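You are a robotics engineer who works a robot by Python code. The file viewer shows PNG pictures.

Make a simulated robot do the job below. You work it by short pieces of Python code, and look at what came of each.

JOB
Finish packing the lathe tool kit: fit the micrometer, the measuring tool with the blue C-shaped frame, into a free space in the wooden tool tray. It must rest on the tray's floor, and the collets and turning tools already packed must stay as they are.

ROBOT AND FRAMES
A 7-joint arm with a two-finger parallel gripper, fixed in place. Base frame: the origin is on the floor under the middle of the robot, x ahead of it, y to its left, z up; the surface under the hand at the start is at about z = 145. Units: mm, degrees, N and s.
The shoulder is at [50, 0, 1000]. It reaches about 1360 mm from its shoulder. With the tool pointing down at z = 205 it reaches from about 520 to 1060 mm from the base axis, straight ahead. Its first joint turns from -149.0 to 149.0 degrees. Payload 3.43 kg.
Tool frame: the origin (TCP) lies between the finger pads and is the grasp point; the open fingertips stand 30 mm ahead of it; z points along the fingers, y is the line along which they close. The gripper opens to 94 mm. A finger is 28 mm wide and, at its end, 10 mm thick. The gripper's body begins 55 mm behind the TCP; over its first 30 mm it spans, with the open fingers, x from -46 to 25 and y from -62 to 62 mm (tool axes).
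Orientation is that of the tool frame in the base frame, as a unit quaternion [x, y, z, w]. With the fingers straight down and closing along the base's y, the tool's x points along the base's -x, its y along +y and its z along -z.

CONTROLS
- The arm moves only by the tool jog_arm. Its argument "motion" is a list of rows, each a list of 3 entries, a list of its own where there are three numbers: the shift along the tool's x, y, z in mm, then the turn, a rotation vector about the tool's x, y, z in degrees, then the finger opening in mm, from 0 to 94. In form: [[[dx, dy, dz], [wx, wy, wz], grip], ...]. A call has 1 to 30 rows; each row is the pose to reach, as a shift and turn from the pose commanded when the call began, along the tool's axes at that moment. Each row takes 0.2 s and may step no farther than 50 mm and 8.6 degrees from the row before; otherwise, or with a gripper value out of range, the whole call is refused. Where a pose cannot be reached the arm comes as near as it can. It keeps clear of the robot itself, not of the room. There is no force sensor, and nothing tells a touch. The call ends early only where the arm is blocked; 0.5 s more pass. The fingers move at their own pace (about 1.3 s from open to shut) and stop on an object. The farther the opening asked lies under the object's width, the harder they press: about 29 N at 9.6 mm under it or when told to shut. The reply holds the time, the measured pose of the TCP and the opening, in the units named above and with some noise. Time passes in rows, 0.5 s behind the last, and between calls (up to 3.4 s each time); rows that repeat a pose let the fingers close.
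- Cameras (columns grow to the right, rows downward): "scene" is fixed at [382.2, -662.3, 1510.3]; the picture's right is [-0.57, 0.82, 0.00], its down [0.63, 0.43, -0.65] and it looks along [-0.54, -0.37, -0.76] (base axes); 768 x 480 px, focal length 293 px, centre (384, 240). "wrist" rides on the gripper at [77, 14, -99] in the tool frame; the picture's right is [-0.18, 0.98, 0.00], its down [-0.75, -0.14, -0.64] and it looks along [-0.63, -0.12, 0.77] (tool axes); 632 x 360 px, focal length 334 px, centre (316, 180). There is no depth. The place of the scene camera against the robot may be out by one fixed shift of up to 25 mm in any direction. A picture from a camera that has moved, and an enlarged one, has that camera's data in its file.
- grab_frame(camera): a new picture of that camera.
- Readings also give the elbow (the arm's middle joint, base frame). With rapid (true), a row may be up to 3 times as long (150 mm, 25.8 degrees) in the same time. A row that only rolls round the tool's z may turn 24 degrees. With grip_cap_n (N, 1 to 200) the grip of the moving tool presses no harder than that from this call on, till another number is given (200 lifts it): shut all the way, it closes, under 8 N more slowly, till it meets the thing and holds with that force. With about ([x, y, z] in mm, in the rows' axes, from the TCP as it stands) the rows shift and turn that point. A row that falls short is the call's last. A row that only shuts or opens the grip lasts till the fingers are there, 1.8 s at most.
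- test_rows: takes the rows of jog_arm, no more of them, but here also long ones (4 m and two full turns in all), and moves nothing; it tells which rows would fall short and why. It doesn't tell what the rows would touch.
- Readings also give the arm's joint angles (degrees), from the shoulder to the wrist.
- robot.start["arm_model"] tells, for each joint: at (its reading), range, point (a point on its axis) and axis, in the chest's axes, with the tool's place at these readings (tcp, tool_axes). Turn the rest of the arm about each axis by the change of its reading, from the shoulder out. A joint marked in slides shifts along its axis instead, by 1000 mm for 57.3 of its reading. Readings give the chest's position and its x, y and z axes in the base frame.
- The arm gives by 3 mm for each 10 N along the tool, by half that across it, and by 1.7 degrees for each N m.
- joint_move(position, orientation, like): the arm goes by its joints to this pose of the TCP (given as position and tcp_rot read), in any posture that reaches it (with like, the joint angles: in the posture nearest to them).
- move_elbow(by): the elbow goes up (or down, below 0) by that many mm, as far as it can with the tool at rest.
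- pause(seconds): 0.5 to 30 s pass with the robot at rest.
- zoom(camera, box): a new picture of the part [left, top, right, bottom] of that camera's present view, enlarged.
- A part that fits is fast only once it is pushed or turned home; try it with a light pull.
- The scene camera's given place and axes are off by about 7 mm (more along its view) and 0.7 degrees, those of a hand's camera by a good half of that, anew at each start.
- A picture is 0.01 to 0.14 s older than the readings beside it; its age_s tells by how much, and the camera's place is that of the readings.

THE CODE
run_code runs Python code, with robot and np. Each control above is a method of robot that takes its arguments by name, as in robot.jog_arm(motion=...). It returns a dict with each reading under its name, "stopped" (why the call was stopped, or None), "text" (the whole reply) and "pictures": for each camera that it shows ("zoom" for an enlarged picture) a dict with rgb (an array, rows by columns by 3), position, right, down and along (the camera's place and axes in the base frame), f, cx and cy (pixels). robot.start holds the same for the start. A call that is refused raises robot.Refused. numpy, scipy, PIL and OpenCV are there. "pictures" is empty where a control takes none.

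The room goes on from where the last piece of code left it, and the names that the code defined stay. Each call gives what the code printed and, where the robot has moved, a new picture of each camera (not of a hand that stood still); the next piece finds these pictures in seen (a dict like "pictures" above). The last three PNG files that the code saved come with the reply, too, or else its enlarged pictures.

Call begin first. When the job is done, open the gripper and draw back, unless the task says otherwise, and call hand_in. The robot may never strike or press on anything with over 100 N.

Request:
begin()

```text
The code runs in /workdir/runs/start0.
time_s: 0.0
position: [-406.3, -900.8, 1090.2]
tcp_rot: [0.0, 1.0, 0.001, 0.0]
finger_gap: 94.2
joint angles: [116.9, 106.1, 14.7, 16.9, 0.0, -106.1, -116.9]
elbow: [-361.5, -815.6, 1266.0]
chest position: [0.2, -0.6, 1001.1]
chest axes: [[1.0, 0.0004, 0.0], [-0.0004, 1.0, 0.0], [0.0, 0.0, 1.0]]
at 0 s; pictures: scene, wrist
```

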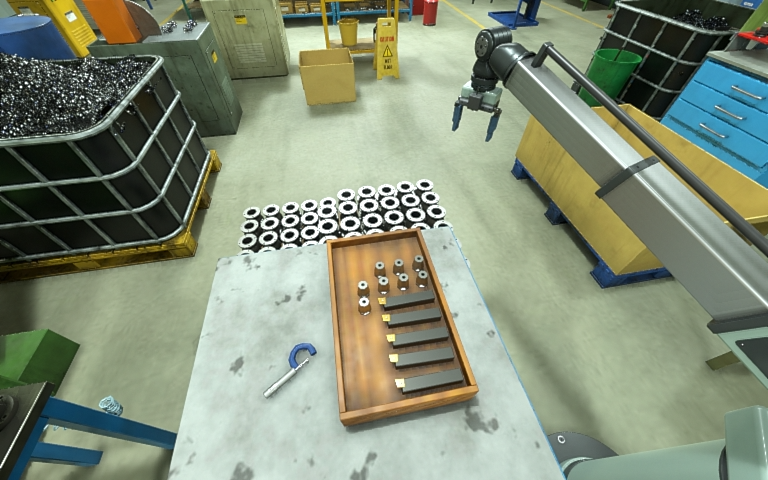

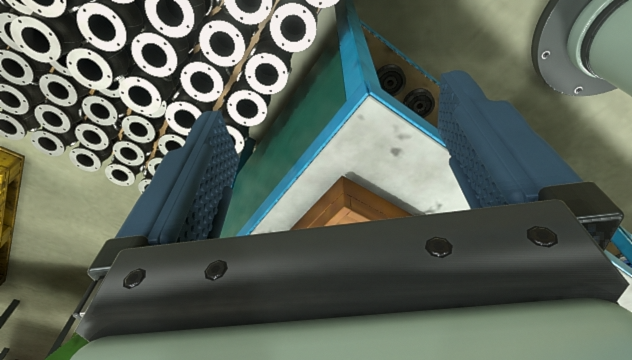

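```python
print(robot.start.keys())
for k,v in robot.start.items():
    if k!='pictures': print(k,v)
for k,v in robot.start['pictures'].items():
    print(k,{a:b for a,b in v.items() if a!='rgb'})
r=robot.zoom(camera='scene',box=[230,210,510,440])
r=robot.zoom(camera='scene',box=[245,325,345,410])
print(r['text'])
```

```text
dict_keys(['stopped', 'text', 'time_s', 'position', 'tcp_rot', 'finger_gap', 'joint angles', 'elbow', 'chest position', 'chest axes', 'pictures', 'arm_model'])
stopped None
text time_s: 0.0
position: [-406.3, -900.8, 1090.2]
tcp_rot: [0.0, 1.0, 0.001, 0.0]
finger_gap: 94.2
joint angles: [116.9, 106.1, 14.7, 16.9, 0.0, -106.1, -116.9]
elbow: [-361.5, -815.6, 1266.0]
chest position: [0.2, -0.6, 1001.1]
chest axes: [[1.0, 0.0004, 0.0], [-0.0004, 1.0, 0.0], [0.0, 0.0, 1.0]]
time_s 0.0
position [-406.3, -900.8, 1090.2]
tcp_rot [0.0, 1.0, 0.001, 0.0]
finger_gap 94.2
joint angles [116.9, 106.1, 14.7, 16.9, 0.0, -106.1, -116.9]
elbow [-361.5, -815.6, 1266.0]
chest position [0.2, -0.6, 1001.1]
chest axes [[1.0, 0.0004, 0.0], [-0.0004, 1.0, 0.0], [0.0, 0.0, 1.0]]
arm_model {'at': [116.89, 106.12, 14.67, 16.88, 0.0, -106.12, -116.92], 'range': [[-147.0, 147.0], [38.0, 138.0], [0.0, 19.0], [0.0, 19.0], [-164.0, 164.0], [-115.0, 115.0], [-172.0, 172.0]], 'point': [[50.0, 0.0, -130.0], [50.0, 0.0, 0.0], [-226.4, -545.0, 176.6], [-363.2, -814.6, 263.9], [-363.2, -814.6, 263.9], [-406.6, -900.3, 291.7], [-406.6, -900.3, 226.7]], 'axis': [[0.0, 0.0, -1.0], [-0.8918, 0.4524, 0.0], [-0.4346, -0.8568, 0.2776], [-0.4346, -0.8568, 0.2776], [-0.4346, -0.8568, 0.2776], [-0.8918, 0.4524, 0.0001], [-0.0001, 0.0, -1.0]], 'slides': [False, False, True, True, False, False, False], 'tcp': [-406.6, -900.3, 91.7], 'tool_axes': [[-1.0, -0.0003, 0.0001], [-0.0003, 1.0, 0.0], [-0.0001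, 0.0, -1.0]]}
scene {'position': array([ 382.2, -662.3, 1510.3]), 'right': array([-0.5658,  0.8245,  0.    ]), 'down': array([ 0.6256,  0.4293, -0.6514]), 'along': array([-0.5371, -0.3685, -0.7588]), 'f': 292.9, 'cx': 384.0, 'cy': 240.0, 'age_s': 0.09}
wrist {'position': array([-483.2, -885.6, 1190.4]), 'right': array([ 1.824e-01,  9.832e-01, -5.000e-04]), 'down': array([ 0.7541, -0.1395,  0.6417]), 'along': array([ 0.6309, -0.1174, -0.7669]), 'f': 333.5, 'cx': 316.0, 'cy': 180.0, 'age_s': 0.041}
5.65 times; it has an f, cx and cy of its own
at 0 s; pictures: 002_zoom.png, 003_zoom.png
```

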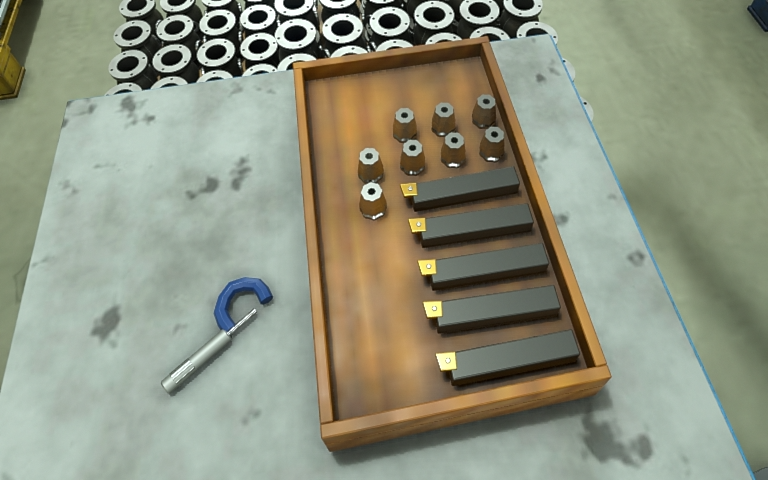

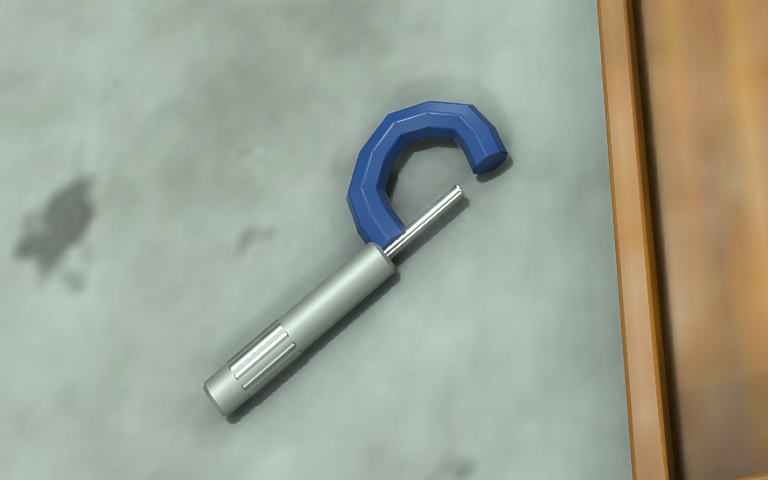

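```python
from scipy.spatial.transform import Rotation as Rot
from PIL import Image, ImageDraw
import cv2
np.set_printoptions(precision=2,suppress=True,linewidth=160)
def ray(p,u,v):
    d=np.array(p['along'])+(u-p['cx'])/p['f']*np.array(p['right'])+(v-p['cy'])/p['f']*np.array(p['down'])
    return np.array(p['position'],float),d/np.linalg.norm(d)
def atz(p,u,v,z):
    o,d=ray(p,u,v); return o+d*(z-o[2])/d[2]
def proj(p,X):
    d=np.array(X,float)-p['position']
    z=d@p['along']; return np.array([p['cx']+p['f']*(d@p['right'])/z,p['cy']+p['f']*(d@p['down'])/z])
def tri(obs):
    A=np.zeros((3,3));b=np.zeros(3);R=[]
    for p,u,v in obs:
        o,d=ray(p,u,v);M=np.eye(3)-np.outer(d,d);A+=M;b+=M@o;R.append((M,o))
    X=np.linalg.solve(A,b)
    return X,np.array([np.linalg.norm(M@(X-o)) for M,o in R])
S0=robot.start['pictures']['scene'];W0=robot.start['pictures']['wrist']
print(tri([(S0,451,227),(W0,370,94)]))
print(tri([(S0,419,228),(W0,342,176)]))
Z1=robot.zoom(camera='scene',box=[230,210,510,440])['pictures']['zoom']
print({a:b for a,b in Z1.items() if a!='rgb'})
print(tri([(Z1,554,35),(W0,370,94)]))
print(tri([(Z1,487,38),(W0,342,176)]))
```

```text
(array([-289.87, -854.1 ,  803.93]), array([0.76, 0.76]))
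(array([-193.27, -913.58,  842.11]), array([10.74, 10.74]))
{'position': array([ 382.2, -662.3, 1510.3]), 'right': array([-0.57,  0.82,  0.  ]), 'down': array([ 0.63,  0.43, -0.65]), 'along': array([-0.54, -0.37, -0.76]), 'f': 611.3, 'cx': 413.2, 'cy': 62.6, 'age_s': 0.09}
(array([-290.55, -853.6 ,  804.97]), array([0.15, 0.15]))
(array([-193.32, -912.97,  841.86]), array([10.1, 10.1]))
at 0 s; pictures: 004_zoom.png
```

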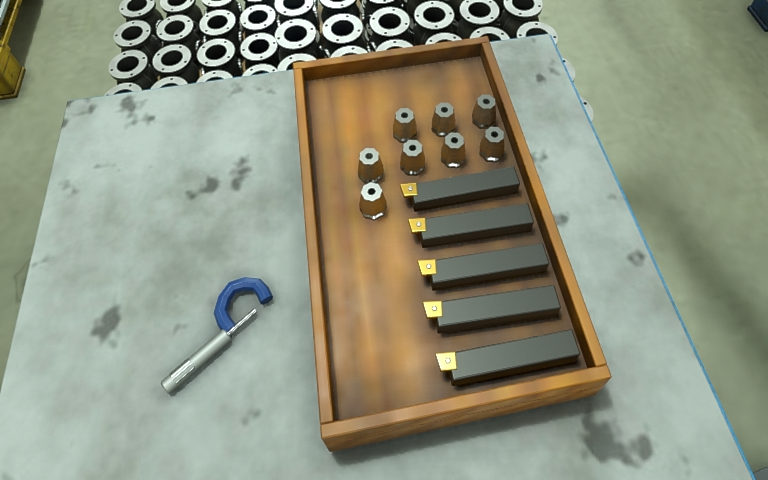

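```python
for n,(u,v,z) in dict(mic_end=(167,388,813),mic_neck=(226,337,813),mic_tip=(268,297,813),mic_C=(230,287,813),t1=(293,63,845),t2=(487,38,845),t3=(610,373,845),t4=(322,436,845),tab1=(67,101,805),tab2=(554,35,805),col=(372,190,845),tool=(446,361,830)).items():
    print(n,atz(Z1,u,v,z))
```

```text
mic_end [ 397.2  -960.03  813.  ]
mic_neck [ 327.13 -946.4   813.  ]
mic_tip [ 269.63 -938.66  813.  ]
mic_C [ 285.85 -982.33  813.  ]
t1 [    9.39 -1127.03   845.  ]
t2 [-190.46 -922.25  845.  ]
t3 [ 136.98 -592.13  845.  ]
t4 [ 341.62 -794.17  845.  ]
tab1 [  225.77 -1375.32   805.  ]
tab2 [-290.49 -853.74  805.  ]
col [ 108.07 -911.15  845.  ]
tool [ 216.62 -734.77  830.  ]
at 0 s; pictures: none, as the robot has not moved
```

```python
state={'p':np.array(robot.start['position'],float),'R':Rot.from_quat(robot.start['tcp_rot']),'g':94}
def Rdown(yaw,tilt=0):
    a=np.radians(yaw);x=np.array([np.cos(a),np.sin(a),0]);z=np.array([0,0,-1.]);y=np.cross(z,x)
    return Rot.from_matrix(np.c_[x,y,z])*Rot.from_euler('y',tilt,degrees=True)
def mkrows(p,R,g,step,ang):
    R0=state['R'];d=R0.inv().apply(np.array(p,float)-state['p']);w=(R0.inv()*R).as_rotvec(degrees=True)
    n=int(max(1,np.ceil(np.linalg.norm(d)/step),np.ceil(np.linalg.norm(w)/ang)))
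    return [[(d*i/n).tolist(),(w*i/n).tolist(),g] for i in range(1,n+1)]
last=None
def go(p,R=None,g=None,step=35,ang=6,hold=1,**kw):
    global last
    R=state['R'] if R is None else R; g=state['g'] if g is None else g
    rows=mkrows(p,R,g,step,ang); rows+= [rows[-1]]*hold
    assert len(rows)<=30,len(rows)
    r=robot.jog_arm(motion=rows,**kw);last=r
    state.update(p=np.array(p,float),R=R,g=g)
    pm=np.array(r['position']);Rm=Rot.from_quat(r['tcp_rot'])
    print('at',pm,'err',pm-p,'rot err',(Rm*R.inv()).as_rotvec(degrees=True),'gap',r['finger_gap'],'stop',r['stopped'],'q',r['joint angles'])
    return r
print(robot.test_rows(motion=mkrows([150,-860,1090],Rdown(225),94,35,6))['text'])
r=go([150,-860,1090],Rdown(225))
print(r['text'])
```

```text
every row is in reach
at [ 149.2 -858.3 1091.7] err [-0.8  1.7  1.7] rot err [-0.34  0.23 -0.08] gap 94.2 stop None q [83.4, 108.7, 10.8, 12.7, -0.2, -108.5, -128.5]
time_s: 3.9
position: [149.2, -858.3, 1091.7]
tcp_rot: [-0.382, 0.924, -0.002, -0.003]
finger_gap: 94.2
joint angles: [83.4, 108.7, 10.8, 12.7, -0.2, -108.5, -128.5]
elbow: [137.7, -763.4, 1258.6]
joints allow a turn about the tool's z of: [300.0, -40.0]
chest position: [0.2, -0.6, 1001.1]
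chest axes: [[1.0, 0.0001, 0.0], [-0.0001, 1.0, 0.0], [0.0, 0.0, 1.0]]
at 4 s; pictures: scene, wrist
```

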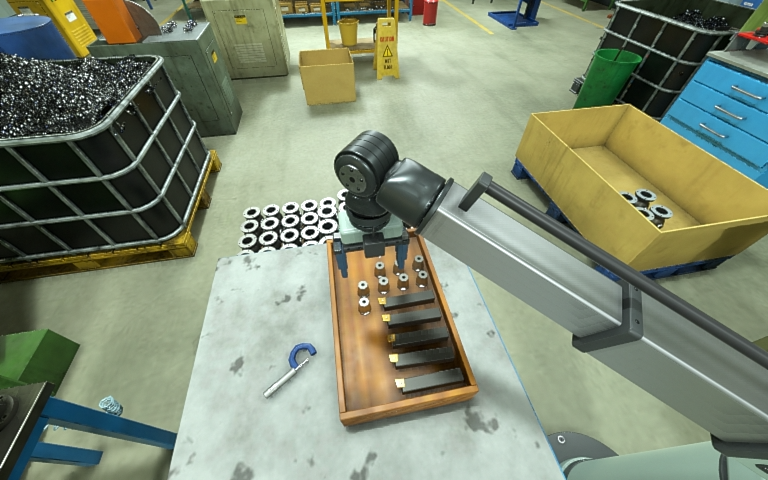

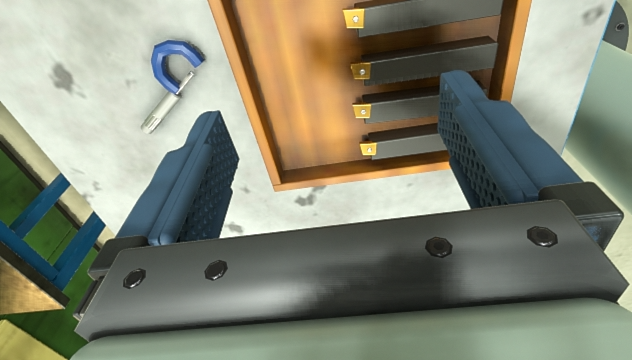

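```python
V={}
def snap(name,box=None,cam='wrist',save=True):
    r=robot.grab_frame(camera=cam) if box is None else robot.zoom(camera=cam,box=box)
    p=list(r['pictures'].values())[0]; p['tcp']=np.array(r['position']) if 'position' in r else None; V[name]=p
    if save: Image.fromarray(p['rgb']).save(name+'.png')
    return p
robot.pause(seconds=0.5)
p=snap('a',[100,0,460,205]);print(p['rgb'].shape,{a:b for a,b in p.items() if a!='rgb'})
go([150,-950,1000],Rdown(225),hold=3)
snap('b',[100,0,460,205])
go([240,-900,1000],Rdown(225),hold=3)
snap('c',[100,0,460,205])
```

```text
(360, 632, 3) {'position': array([  83.6, -901.9, 1190.7]), 'right': array([-0.57,  0.82, -0.  ]), 'down': array([0.63, 0.44, 0.64]), 'along': array([ 0.53,  0.36, -0.77]), 'f': 585.4, 'cx': 379.2, 'cy': 316.0, 'age_s': 0.028, 'tcp': None}
at [ 149.4 -948.6 1000.7] err [-0.6  1.4  0.7] rot err [-0.19  0.17 -0.08] gap 94.2 stop None q [84.0, 101.9, 12.7, 14.5, -0.2, -101.8, -129.0]
at [ 239.9 -899.2 1001.4] err [-0.1  0.8  1.4] rot err [-0.19  0.17 -0.08] gap 94.2 stop None q [78.1, 102.4, 11.7, 13.5, -0.2, -102.2, -123.1]
at 7 s; pictures: scene, wrist, a.png, b.png, c.png
```

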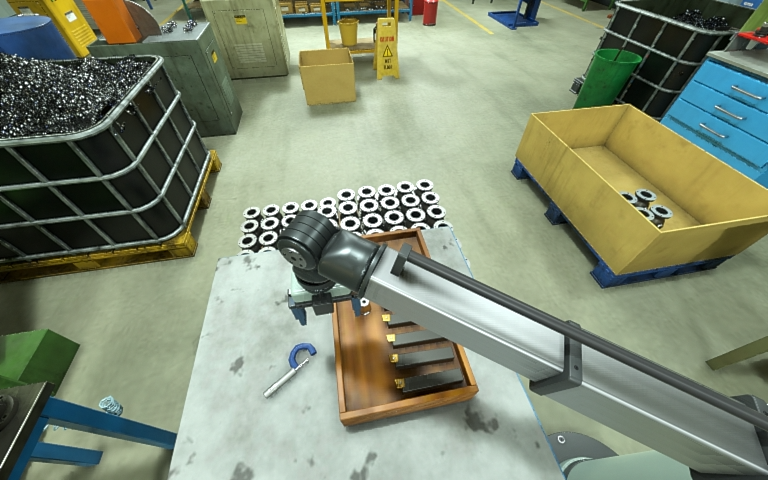

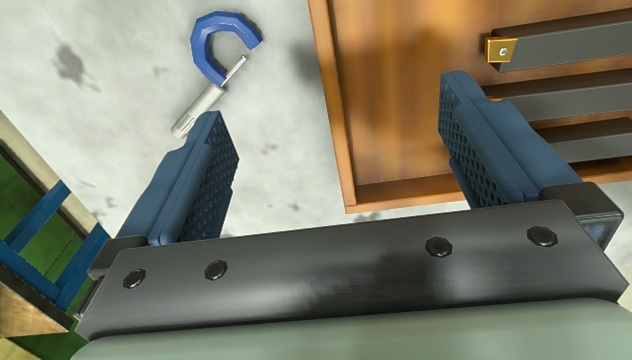

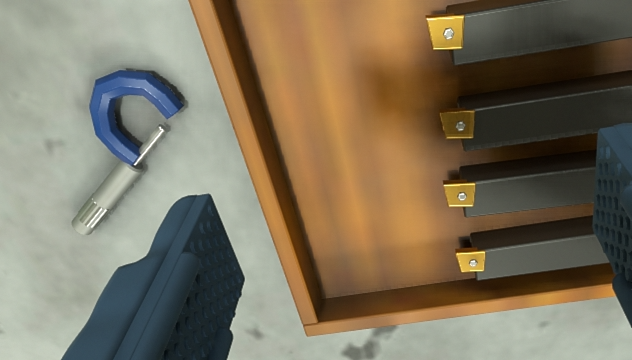

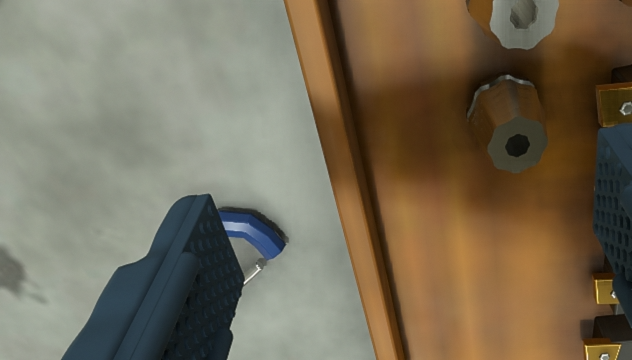

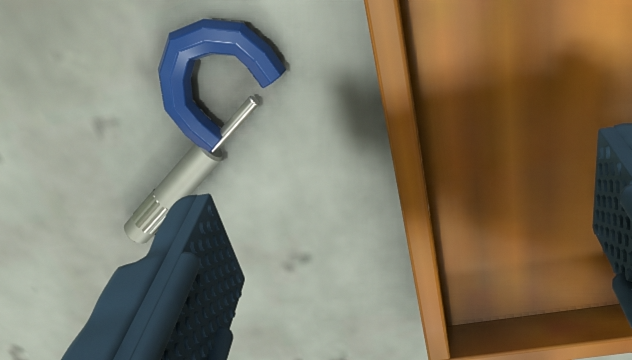

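```python
a,b,c=V['a'],V['b'],V['c']
cw=seen['wrist']
print('spindle tip',tri([(a,163,127),(b,261,264),(c,256,99)]))
print('spindle tip w scene',tri([(a,163,127),(b,261,264),(c,256,99),(Z1,255,310)]))
print('tray outer top corner',tri([(a,306,336),(cw,346,213)]))
print('tray floor inner corner',tri([(a,326,298),(c,451,325)]))
print('tray inner top corner',tri([(a,318,323),(c,449,357)]))
print('screw2',tri([(a,448,33),(b,627,108)]))
print('screw3',tri([(a,460,126),(cw,502,51)]))
go([310,-940,930],Rdown(170),hold=3)
snap('d')
snap('d2',[200,0,460,200])
```

```text
spindle tip (array([ 297.5 , -936.47,  799.45]), array([0.62, 0.36, 0.57]))
spindle tip w scene (array([ 289.09, -937.66,  814.89]), array([3.05, 2.19, 1.96, 2.09]))
tray outer top corner (array([ 359.66, -780.73,  858.09]), array([0.02, 0.02]))
tray floor inner corner (array([ 343.03, -775.84,  825.98]), array([0.55, 0.55]))
tray inner top corner (array([ 345.82, -778.63,  854.64]), array([0.11, 0.11]))
screw2 (array([ 122.21, -816.54,  795.14]), array([18.53, 18.53]))
screw3 (array([ 166.74, -788.45,  857.31]), array([0.15, 0.15]))
at [ 309.7 -939.3  930.6] err [-0.3  0.7  0.6] rot err [0.01 0.11 0.13] gap 94.2 stop None q [74.5, 97.7, 13.0, 14.7, -0.1, -97.7, -64.7]
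at 10 s; pictures: scene, wrist, d.png, d2.png
```

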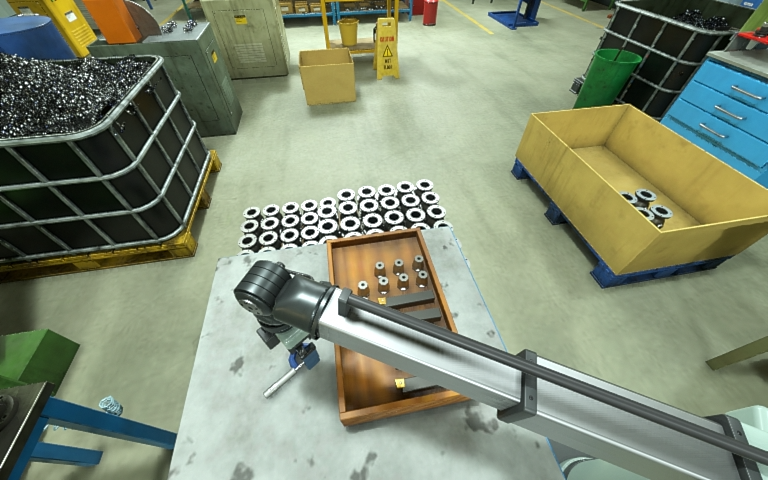

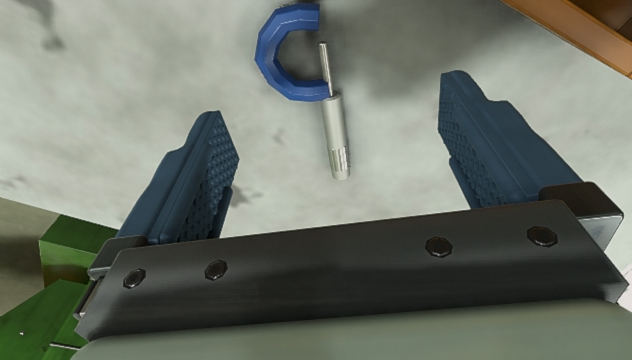

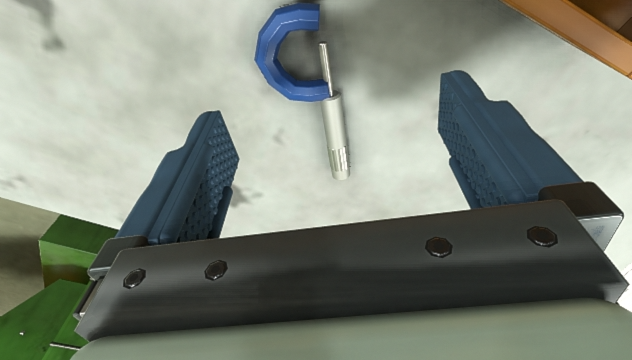

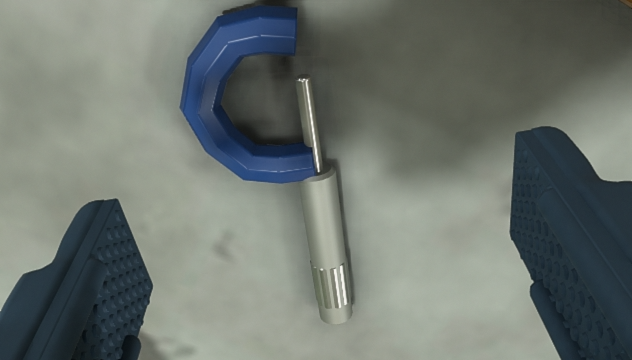

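```python
d2=V['d2']
print('spindle tip',tri([(a,163,127),(b,261,264),(c,256,99),(d2,304,78)]))
print('spindle tip',tri([(c,256,99),(d2,304,78)]))
print('spindle tip',tri([(a,163,127),(d2,304,78)]))
print('spindle tip',tri([(a,163,127),(c,256,99)]))
print('spindle tip',tri([(b,261,264),(c,256,99)]))
print('spindle tip',tri([(b,261,264),(a,163,127)]))
go([250,-930,930],Rdown(170),hold=3)
snap('e',[200,0,460,200])
go([290,-940,880+10],Rdown(170),hold=3)
snap('f',[200,0,460,200])
```

```text
spindle tip (array([ 306.45, -935.84,  785.77]), array([2.17, 2.13, 3.19, 3.91]))
spindle tip (array([ 319.67, -937.32,  749.89]), array([2.23, 2.23]))
spindle tip (array([ 318.17, -938.6 ,  760.69]), array([0.73, 0.73]))
spindle tip (array([ 300.25, -936.69,  793.26]), array([0.27, 0.27]))
spindle tip (array([ 296.55, -936.92,  801.57]), array([0.2, 0.2]))
spindle tip (array([ 297.57, -936.18,  799.32]), array([0.42, 0.42]))
at [ 248.6 -929.1  931.8] err [-1.4  0.9  1.8] rot err [0.   0.   0.13] gap 94.2 stop None q [78.0, 97.9, 12.4, 14.0, -0.1, -97.9, -68.2]
at [ 287.4 -940.1  892.4] err [-2.6 -0.1  2.4] rot err [0.01 0.11 0.13] gap 94.2 stop None q [75.8, 95.4, 12.8, 14.4, -0.1, -95.4, -66.0]
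at 12 s; pictures: scene, wrist, e.png, f.png
```

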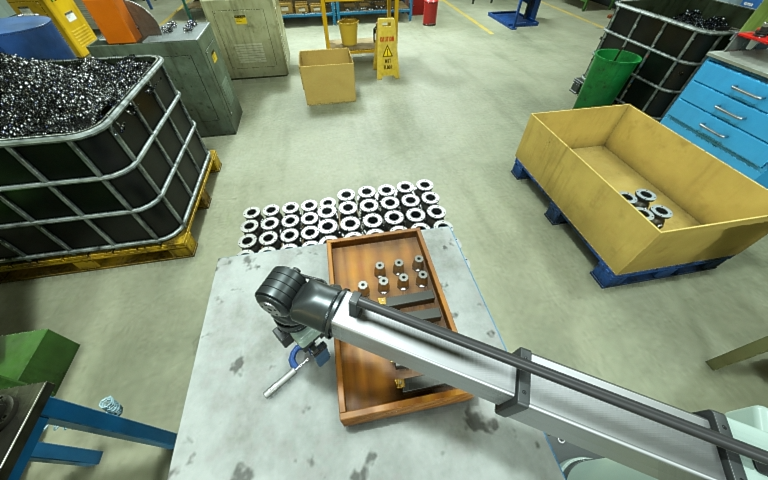

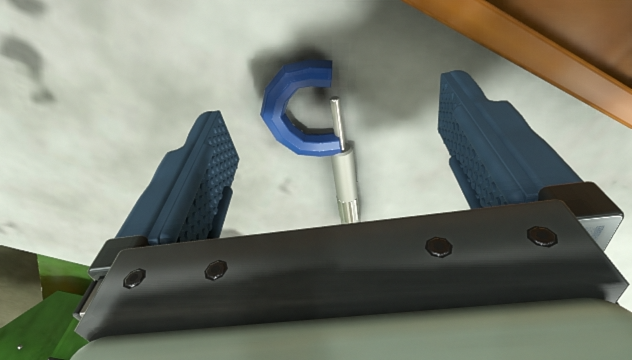

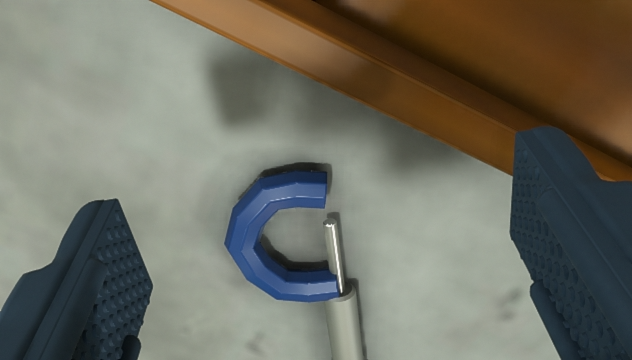

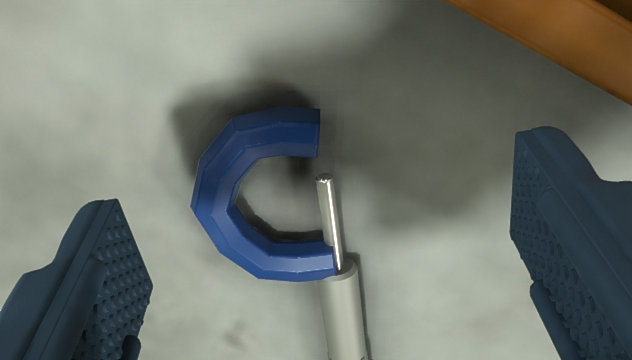

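```python
e,f=V['e'],V['f']
print('spindle tip',tri([(d2,304,78),(e,330,223),(f,324,179)]))
print('spindle tip',tri([(d2,304,78),(e,330,223)]))
print('spindle tip',tri([(d2,304,78),(f,324,179)]))
print('C outer vertex',tri([(d2,180,106),(e,224,245),(f,191,206)]))
print('C end in',tri([(d2,295,55),(e,325,208),(f,318,157)]))
def crop(p,u,v,h=40,s=4):
    im=Image.fromarray(p['rgb']).crop((u-h,v-h,u+h,v+h)).resize((2*h*s,2*h*s),Image.BICUBIC)
    d=ImageDraw.Draw(im); c=h*s; d.line([c-20,c,c-6,c],fill='red');d.line([c+6,c,c+20,c],fill='red');d.line([c,c-20,c,c-6],fill='red');d.line([c,c+6,c,c+20],fill='red')
    return im
def sheet(obs,name,h=30,s=4,n=4):
    w=2*h*s;rows=(len(obs)+n-1)//n
    im=Image.new('RGB',(w*n,w*rows))
    for i,(p,u,v) in enumerate(obs): im.paste(crop(p,int(round(u)),int(round(v)),h,s),(w*(i%n),w*(i//n)))
    im.save(name)
sheet([(a,163,127),(b,261,264),(c,256,99),(d2,304,78),(e,330,223),(f,324,179)],'s.png',n=3)
for k in 'a b c d2 e f'.split(): print(k,V[k]['position'],V[k]['along']*100,V[k]['f'],V[k]['cx'],V[k]['cy'],V[k]['age_s'])
```

```text
spindle tip (array([ 306.33, -934.5 ,  799.  ]), array([0.2 , 0.59, 0.78]))
spindle tip (array([ 306.28, -934.14,  799.78]), array([0.18, 0.18]))
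spindle tip (array([ 307.55, -935.1 ,  795.36]), array([0.39, 0.39]))
C outer vertex (array([ 298.36, -981.5 ,  802.59]), array([0.31, 0.57, 0.84]))
C end in (array([ 296.63, -933.94,  802.27]), array([0.5 , 0.76, 0.65]))
a [  83.6 -901.9 1190.7] [ 52.77  36.04 -76.92] 585.4 379.2 316.0 0.028
b [  84.7 -992.2 1100.1] [ 52.83  35.88 -76.95] 585.4 379.2 316.0 0.032
c [ 174.1 -944.1 1100.5] [ 52.87  35.87 -76.93] 585.4 379.2 316.0 0.035
d2 [ 236.2 -913.4 1030.2] [ 60.04 -22.4  -76.77] 600.2 290.8 324.0 0.042
e [ 173.7 -903.4 1030.1] [ 60.2  -22.23 -76.7 ] 600.2 290.8 324.0 0.045
f [ 212.9 -912.5  990.8] [ 60.08 -22.48 -76.71] 600.2 290.8 324.0 0.048
at 12 s; pictures: s.png
```

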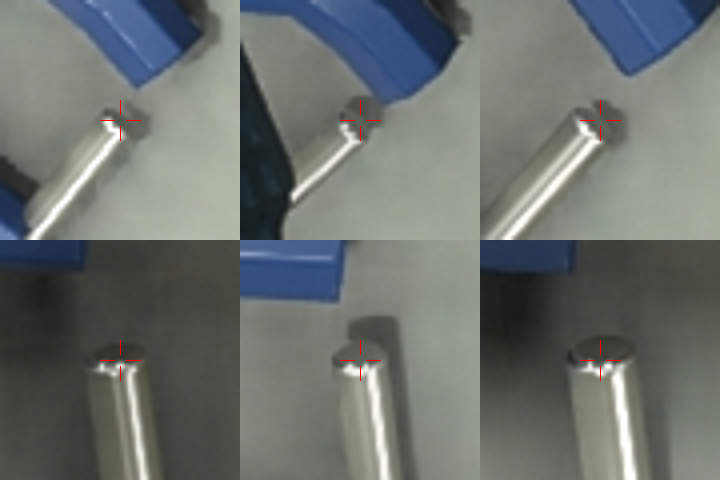

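```python
r=robot.pause(seconds=0.5)
p=snap('g',save=False)
Rm=Rot.from_quat(r['tcp_rot']);pm=np.array(r['position'])
print('cam in tool',Rm.inv().apply(p['position']-pm),[Rm.inv().apply(p[k])*100 for k in ('right','down','along')])
pl=snap('fl',[160,90,300,200]);pr=snap('fr',[400,50,540,160])
```

```text
cam in tool [ 78.13  14.42 -98.4 ] [array([-18.32,  98.32,   0.11]), array([-75.41, -13.98, -64.17]), array([-63.06, -11.84,  76.7 ])]
at 13 s; pictures: scene, wrist, fl.png, fr.png
```

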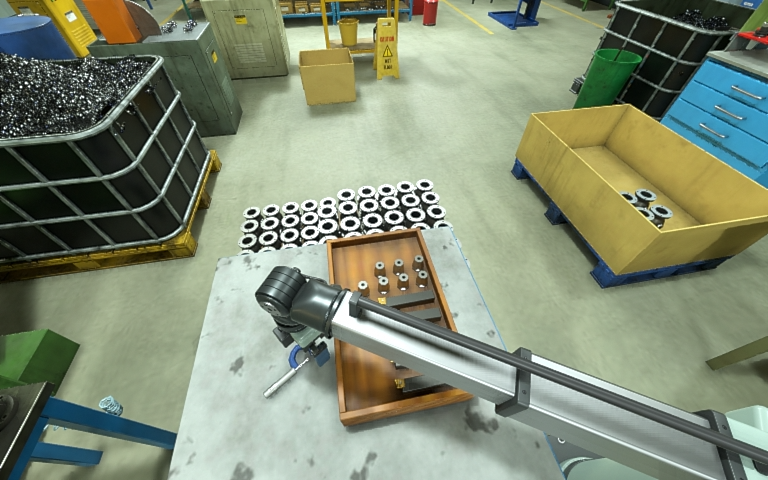

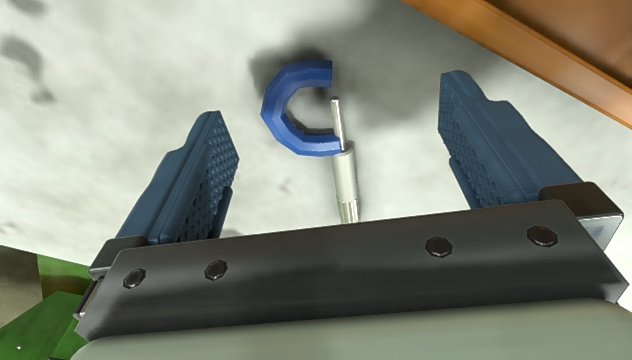

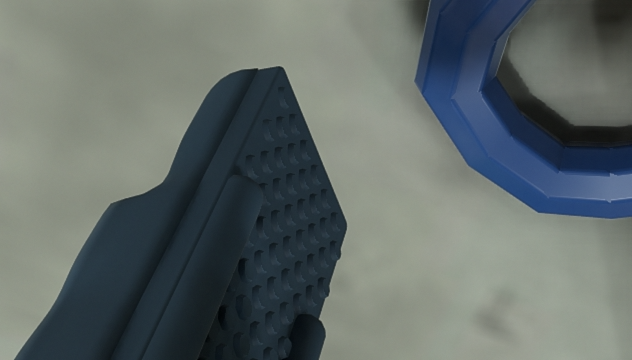

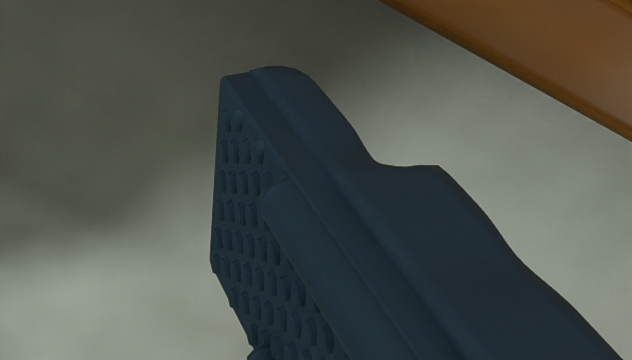

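```python
def totool(p,pm,Rm):
    q=dict(p);q['position']=Rm.inv().apply(p['position']-pm)
    for k in ('right','down','along'): q[k]=Rm.inv().apply(p[k])
    return q
tl=totool(pl,pm,Rm);tr=totool(pr,pm,Rm)
for q,u,v in [(tl,281,66),(tl,347,226),(tr,221,77),(tr,210,262)]:
    print(atz(q,u,v,30))
# rise and look from the opposite yaws
go([320,-940,950],Rdown(170),hold=0)
go([330,-920,950],Rdown(80),hold=3)
snap('h')
```

```text
[ 18.34 -38.91  30.  ]
[ -7.98 -38.92  30.  ]
[17.59 53.34 30.  ]
[-8.77 53.25 30.  ]
at [ 317.9 -939.2  951.3] err [-2.1  0.8  1.3] rot err [-0.1   0.12  0.13] gap 94.2 stop None q [74.0, 98.8, 13.2, 14.8, -0.1, -98.8, -64.2]
at [ 331.1 -919.3  951.6] err [1.1 0.7 1.6] rot err [-0.31  0.19  0.02] gap 94.2 stop None q [73.0, 99.0, 12.8, 14.3, -0.2, -98.7, 26.9]
at 18 s; pictures: scene, wrist, h.png
```

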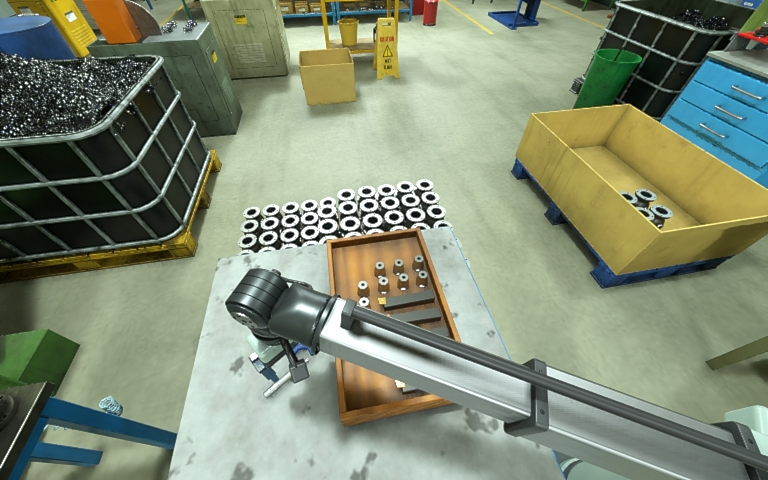

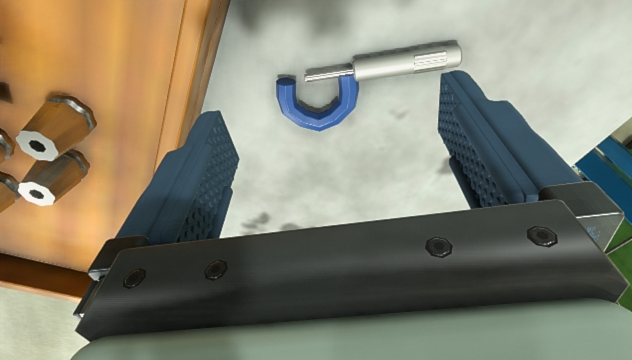

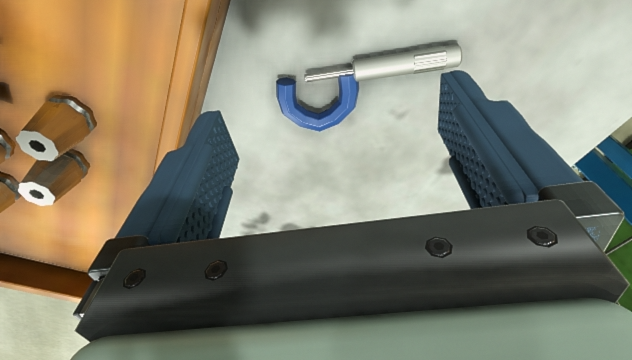

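```python
snap('h2',[240,0,480,160])
go([330,-920,980],Rdown(45),hold=0)
go([330,-810,1000],Rdown(45),hold=3)
snap('i')
go([250,-850,1000],Rdown(45),hold=3)
snap('j')
```

```text
at [ 328.7 -919.2  981.2] err [-1.3  0.8  1.2] rot err [-0.11 -0.04  0.03] gap 94.2 stop None q [73.1, 100.7, 12.9, 14.4, 0.1, -100.6, 61.9]
at [ 329.5 -808.4  999.9] err [-0.5  1.6 -0.1] rot err [-0.17 -0.19  0.18] gap 94.2 stop None q [71.0, 103.2, 10.1, 11.5, 0.1, -103.1, 63.9]
at [ 249.  -847.8 1001.2] err [-1.   2.2  1.2] rot err [-0.17 -0.19  0.18] gap 94.2 stop None q [76.8, 103.0, 10.6, 12.0, 0.1, -102.9, 58.1]
at 22 s; pictures: scene, wrist, h2.png, i.png, j.png
```

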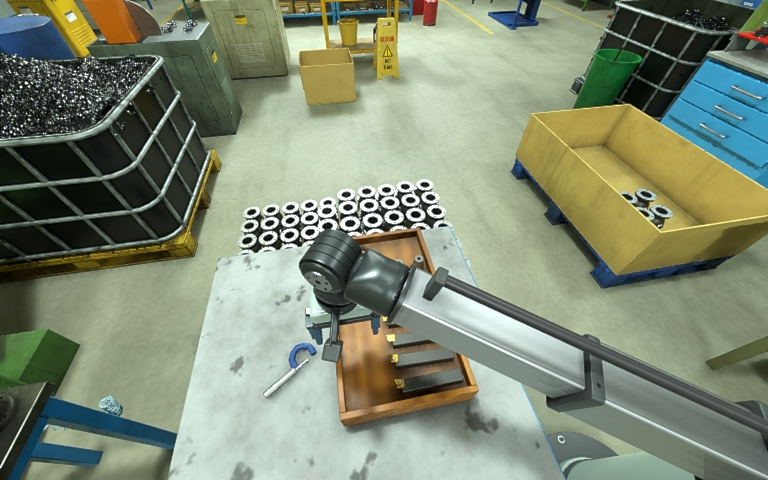

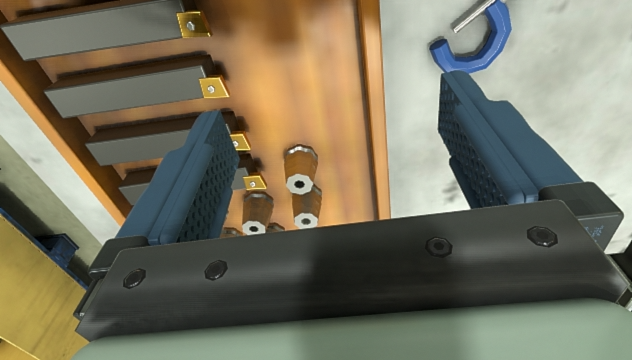

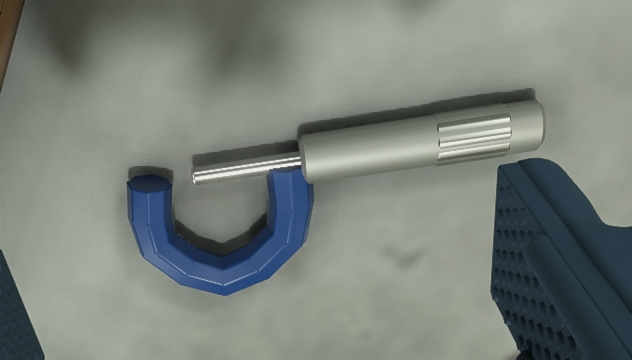

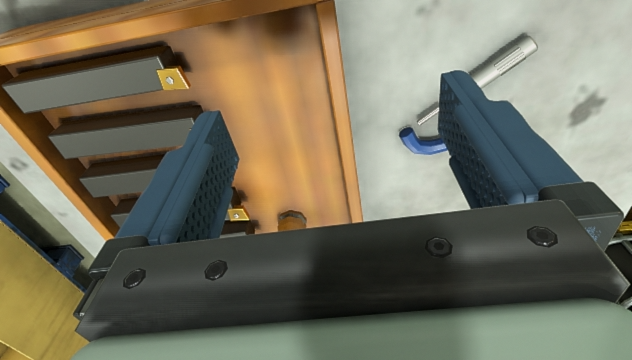

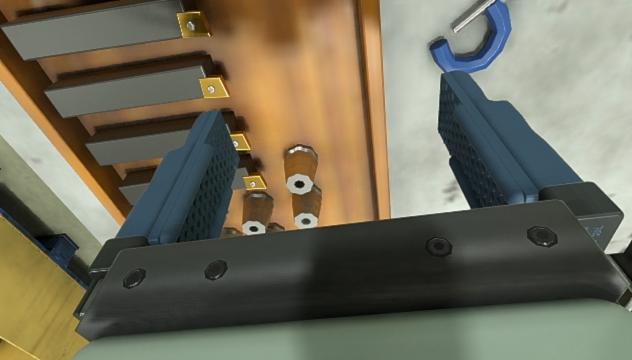

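```python
V['cw']=cw;V['Z1']=Z1
O={'s1':[('a',472,263),('i',170,80),('Z1',447,361)],
's2':[('a',462,196),('j',191,26),('Z1',434,309)],
's3':[('a',460,126),('cw',502,51),('j',210,89),('Z1',428,267)],
's4':[('a',448,33),('i',237,215),('Z1',418,225)],
's5':[('b',627,108),('j',252,184),('Z1',410,188)],
'cA':[('b',517,145),('h',37,146),('j',299,184),('Z1',371,190)],
'cB':[('h',36,194),('j',305,221),('Z1',369,156)],
'tip':[('a',162,127),('b',261,264),('c',255,99),('d2',303,77),('e',330,222),('f',324,177),('h2',193,178),('i',419,123),('j',454,30),('Z1',255,310)]}
obs=[(V[k],u,v) for n in O for k,u,v in O[n]]
sheet(obs,'s.png',h=15,s=6,n=7)
```

```text
at 22 s; pictures: s.png
```

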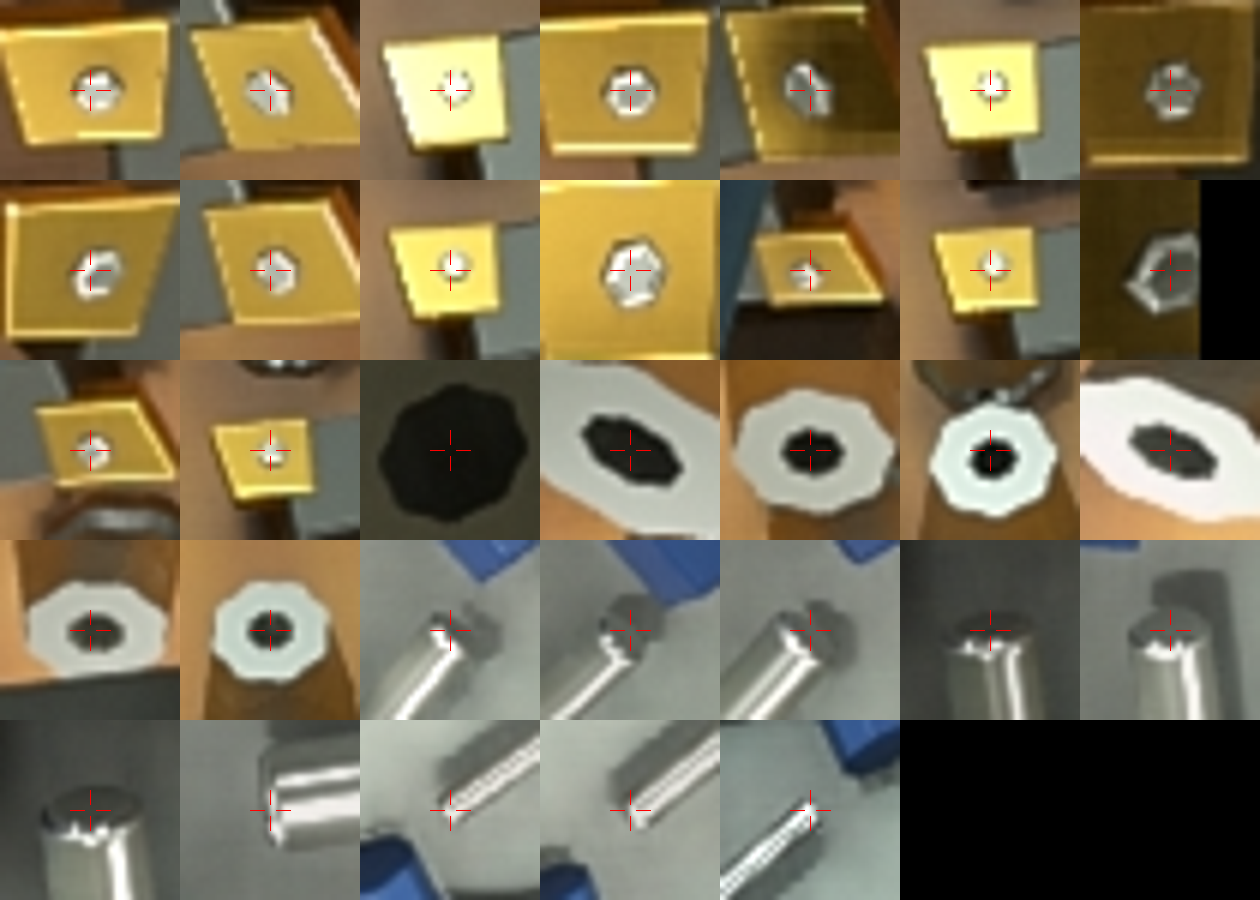

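```python
from scipy.optimize import least_squares
O['s1'][0]=('a',473.2,263); O['s3'][1]=('cw',503,51.3)
O['floorc']=[('a',326,298),('c',451,325)]
O['outc']=[('a',306,336),('cw',346,213),('Z1',322,436)]
def camR(p): return np.c_[p['right'],p['down'],p['along']]
def corr(p,x):
    # x: shift(3) and rotvec(3, deg) in camera axes
    q=dict(p);R=camR(p);q['position']=p['position']+R@x[:3];R2=R@Rot.from_rotvec(x[3:6],degrees=True).as_matrix()
    q['right'],q['down'],q['along']=R2.T;return q
names=list(O)
def C(k,x): return corr(V[k],x[6:12] if k=='Z1' else x[:6])
def res(x,fing=True,verbose=False):
    out=[]
    for i,n in enumerate(names):
        X=x[14+3*i:17+3*i]
        for k,u,v in O[n]:
            e_=proj(C(k,x),X)-[u,v]; out+=list(e_/(V[k]['f']/333))
            if verbose: print(n,k,e_)
    if fing:
        hw,hy=x[12],x[13]
        for q,u,v,X in [(tl,281,66,[hw,-hy,30]),(tl,347,226,[-hw,-hy,30]),(tr,221,77,[hw,hy,30]),(tr,210,262,[-hw,hy,30])]:
            e_=proj(corr(q,x[:6]),X)-[u,v]; out+=list(e_/(q['f']/333)*0.5)
            if verbose: print('fing',e_)
    out+=list(x[:3]/5)+list(x[3:6]/0.5)+list(x[6:9]/15)+list(x[9:12]/0.7)+[(x[12]-13.5)/1,(x[13]-47)/1]
    return np.array(out)
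x0=np.r_[np.zeros(12),13.5,47,np.concatenate([tri([(V[k],u,v) for k,u,v in O[n]])[0] for n in names])]
s=least_squares(res,x0,loss='soft_l1');x=s.x
res(x,verbose=True)
print(x[:14]); print('tool shift',camR(tl)@x[:3])
for i,n in enumerate(names): print(n,x[14+3*i:17+3*i])
```

```text
s1 a [-0.94 -0.26]
s1 i [-0.2   0.06]
s1 Z1 [0.45 0.17]
s2 a [-1.22 -0.52]
s2 j [-0.44 -0.12]
s2 Z1 [-0.26 -0.5 ]
s3 a [-0.72  0.19]
s3 cw [ 1.31 -0.05]
s3 j [ 0.86 -0.61]
s3 Z1 [ 0.31 -0.48]
s4 a [-0.86 -0.13]
s4 i [-0.46 -0.07]
s4 Z1 [ 0.3  -0.25]
s5 b [0.62 0.06]
s5 j [ 0.44 -0.1 ]
s5 Z1 [-0.15  0.24]
cA b [1.41 0.3 ]
cA h [0.52 0.03]
cA j [0.1  0.48]
cA Z1 [0.16 1.09]
cB h [-0.06 -0.33]
cB j [0.28 0.34]
cB Z1 [-0.01 -0.1 ]
tip a [0.17 0.45]
tip b [-0.51  1.41]
tip c [0.57 1.11]
tip d2 [-1.42 -3.54]
tip e [-1.94  0.22]
tip f [-0.41  1.4 ]
tip h2 [ 1.59 -3.69]
tip i [-0.61 -0.19]
tip j [-0.26  0.42]
tip Z1 [ 0.36 -0.32]
floorc a [-0.08  0.36]
floorc c [ 0.06 -0.28]
outc a [-0.54 -1.11]
outc cw [0.69 0.28]
outc Z1 [-1.29  0.35]
fing [1.04 2.98]
fing [1.08 1.84]
fing [-1.99 -0.5 ]
fing [-0.46 -0.18]
[ -4.62   5.39  -1.91  -0.03  -0.56  -0.27  -8.06   6.54 -10.15  -0.29   0.09   0.27  13.66  47.81]
tool shift [-2.02 -5.06 -4.93]
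s1 [ 241.6  -728.32  867.57]
s2 [ 206.8  -766.89  867.7 ]
s3 [ 172.99 -795.79  868.09]
s4 [ 138.32 -832.1   866.5 ]
s5 [ 106.55 -865.44  868.76]
cA [ 140.21 -896.32  881.28]
cB [ 104.16 -926.46  881.84]
tip [ 303.5  -941.99  808.93]
floorc [ 348.31 -782.76  834.39]
outc [ 360.71 -789.62  870.49]
at 22 s; pictures: none, as the robot has not moved
```

```python
XW=x[:6].copy();XS=x[6:12].copy()
def K(k): return corr(V[k],XS if k.startswith('Z') else XW)
go([250,-850,1000],Rdown(135),hold=0)
go([300,-800,940],Rdown(180),hold=3)
snap('k'); snap('k2',[220,20,460,200])
```

```text
at [ 248.6 -850.  1000.5] err [-1.4  0.   0.5] rot err [-0.26 -0.02  0.23] gap 94.2 stop None q [76.8, 103.0, 10.7, 11.9, 0.0, -102.8, -32.0]
at [ 300.5 -798.4  940.8] err [0.5 1.6 0.8] rot err [-0.11  0.    0.23] gap 94.2 stop None q [72.6, 99.5, 9.3, 10.6, 0.0, -99.4, -72.9]
at 28 s; pictures: scene, wrist, k.png, k2.png
```

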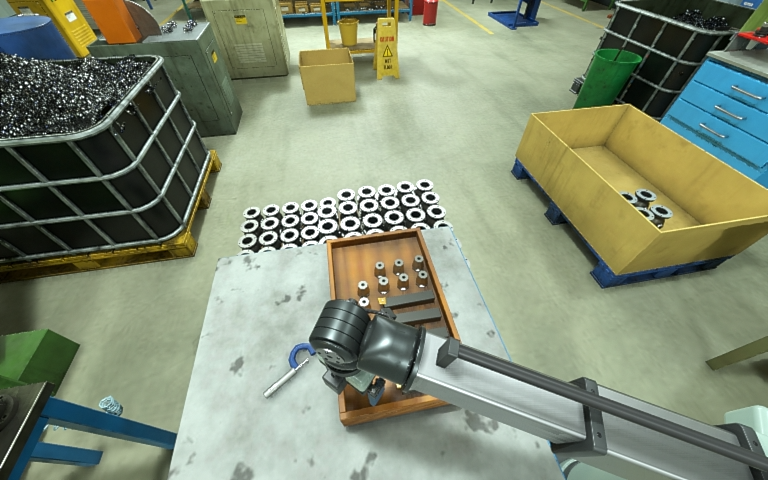

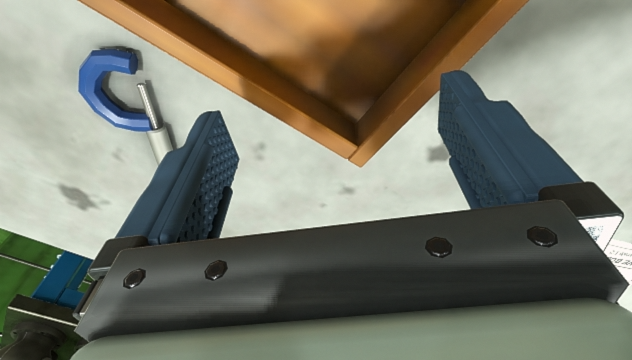

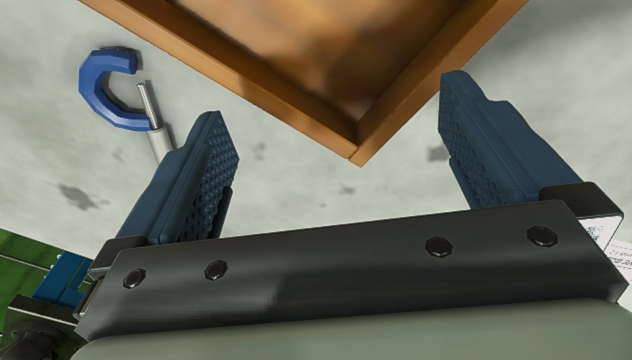

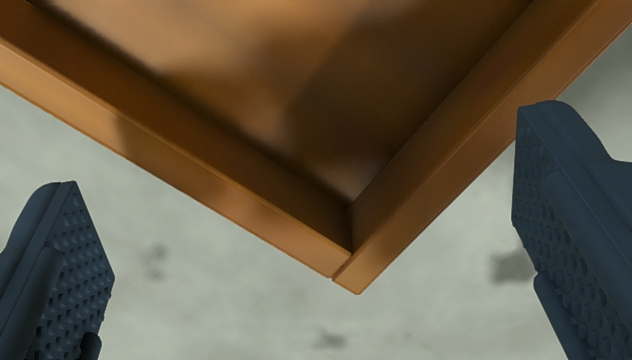

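```python
print('outer',tri([(K('a'),306,336),(K('cw'),346,213),(K('Z1'),322,436),(K('k2'),358,294)]))
Xi=atz(K('k2'),353,254,870);print('inner top',Xi, atz(K('k2'),358,294,870))
for z in (845,840,835,830,825): print(z,proj(K('k2'),[Xi[0],Xi[1],z]))
print('floor',tri([(K('a'),326,298),(K('c'),451,325),(K('k2'),351,203)]))
Xo=atz(K('Z1'),322,436,870)
for z in (830,820,810,800): print(z,proj(K('Z1'),[Xo[0],Xo[1],z]))
for n,(u,v) in dict(t1=(293,63),t2=(487,38),t3=(610,373),t4=(322,436)).items(): print(n,atz(K('Z1'),u,v,870))
print('tip',tri([(K(k),u,v) for k,u,v in O['tip']+[('k',140,85)]]))
print('C vertex',tri([(K('d2'),180,106),(K('e'),224,245),(K('f'),191,206),(K('h2'),226,295),(K('c'),159,68)]))
for k,u,v in [('h2',193,178),('h2',303,160),('h2',545,123),('h2',303,136),('h2',306,182),('h2',127,184),('h2',226,295),('d2',304,78),('d2',319,176),('d2',337,320),('d2',180,106),('d2',297,8),('i',533,42)]:
    print(k,u,v,atz(K(k),u,v,809))
robot.zoom(camera='scene',box=[325,395,385,440])
```

```text
outer (array([ 360.8 , -788.64,  870.15]), array([0.76, 1.49, 1.02, 1.67]))
inner top [ 344.51 -786.99  870.  ] [ 360.65 -786.99  870.  ]
845 [346.81 212.72]
840 [345.69 205.29]
835 [344.62 198.09]
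830 [343.57 191.12]
825 [342.56 184.38]
floor (array([ 345.48, -784.77,  838.17]), array([0.6 , 0.65, 0.49]))
830 [326.86 443.6 ]
820 [327.99 445.38]
810 [329.08 447.11]
800 [330.15 448.79]
t1 [   38.21 -1107.82   870.  ]
t2 [-152.91 -909.27  870.  ]
t3 [ 163.08 -592.66  870.  ]
t4 [ 359.79 -788.88  870.  ]
tip (array([ 303.51, -942.12,  808.68]), array([0.14, 0.76, 0.44, 1.38, 0.93, 0.48, 1.35, 0.63, 0.35, 0.43, 0.72]))
C vertex (array([ 298.73, -986.12,  818.11]), array([ 2.5 ,  4.57,  4.97,  0.55, 11.98]))
h2 193 178 [ 302.53 -943.01  809.  ]
h2 303 160 [ 339.6 -950.1  809. ]
h2 545 123 [ 416.7  -965.72  809.  ]
h2 303 136 [ 341.92 -942.29  809.  ]
h2 306 182 [ 338.36 -957.92  809.  ]
h2 127 184 [ 280.38 -937.05  809.  ]
h2 226 295 [ 296.91 -990.83  809.  ]
d2 304 78 [ 305.3  -941.72  809.  ]
d2 319 176 [ 343.85 -949.11  809.  ]
d2 337 320 [ 418.73 -965.44  809.  ]
d2 180 106 [ 298.64 -989.05  809.  ]
d2 297 8 [ 282.67 -936.11  809.  ]
i 533 42 [ 415.15 -965.35  809.  ]
at 28 s; pictures: 045_zoom.png
```

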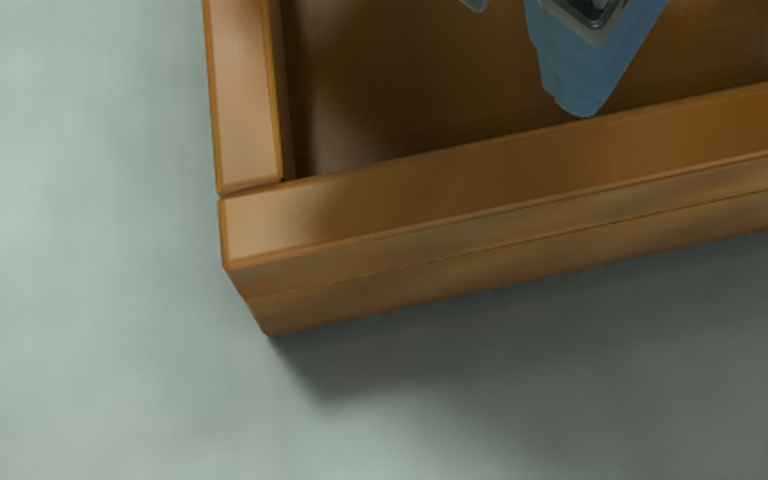

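```python
def meas(n=4):
    P=[];Q=[];G=[]
    for i in range(n):
        r=robot.pause(seconds=0.5);P.append(r['position']);Q.append(r['tcp_rot']);G.append(r['finger_gap'])
    return np.mean(P,0),Rot.from_quat(Q).mean(),np.mean(G),np.std(P,0)
go([330,-880,945],Rdown(172),hold=0)
go([362,-954,945],Rdown(168.3),g=45,hold=0)
go([362,-954,875],hold=3,step=20)
pm,Rm,g,sd=meas();print(pm,(Rm*state['R'].inv()).as_rotvec(degrees=True),g,sd)
snap('m',[200,0,460,200])
```

```text
at [ 329.  -879.8  947.1] err [-1.   0.2  2.1] rot err [ 0.    0.   -0.02] gap 94.2 stop None q [72.4, 99.0, 11.8, 13.1, 0.0, -99.0, -64.3]
at [ 363.3 -953.7  945.1] err [1.3 0.3 0.1] rot err [0.13 0.1  0.11] gap 45.4 stop None q [71.9, 98.2, 14.1, 15.3, 0.0, -98.3, -60.2]
at [ 362.2 -953.9  876.5] err [0.2 0.1 1.5] rot err [0.01 0.11 0.11] gap 45.4 stop None q [71.9, 94.4, 14.0, 15.1, 0.0, -94.4, -60.3]
[ 362.2 -953.9  876.7] [0.01 0.11 0.11] 45.4 [0. 0. 0.]
at 34 s; pictures: scene, wrist, m.png
```

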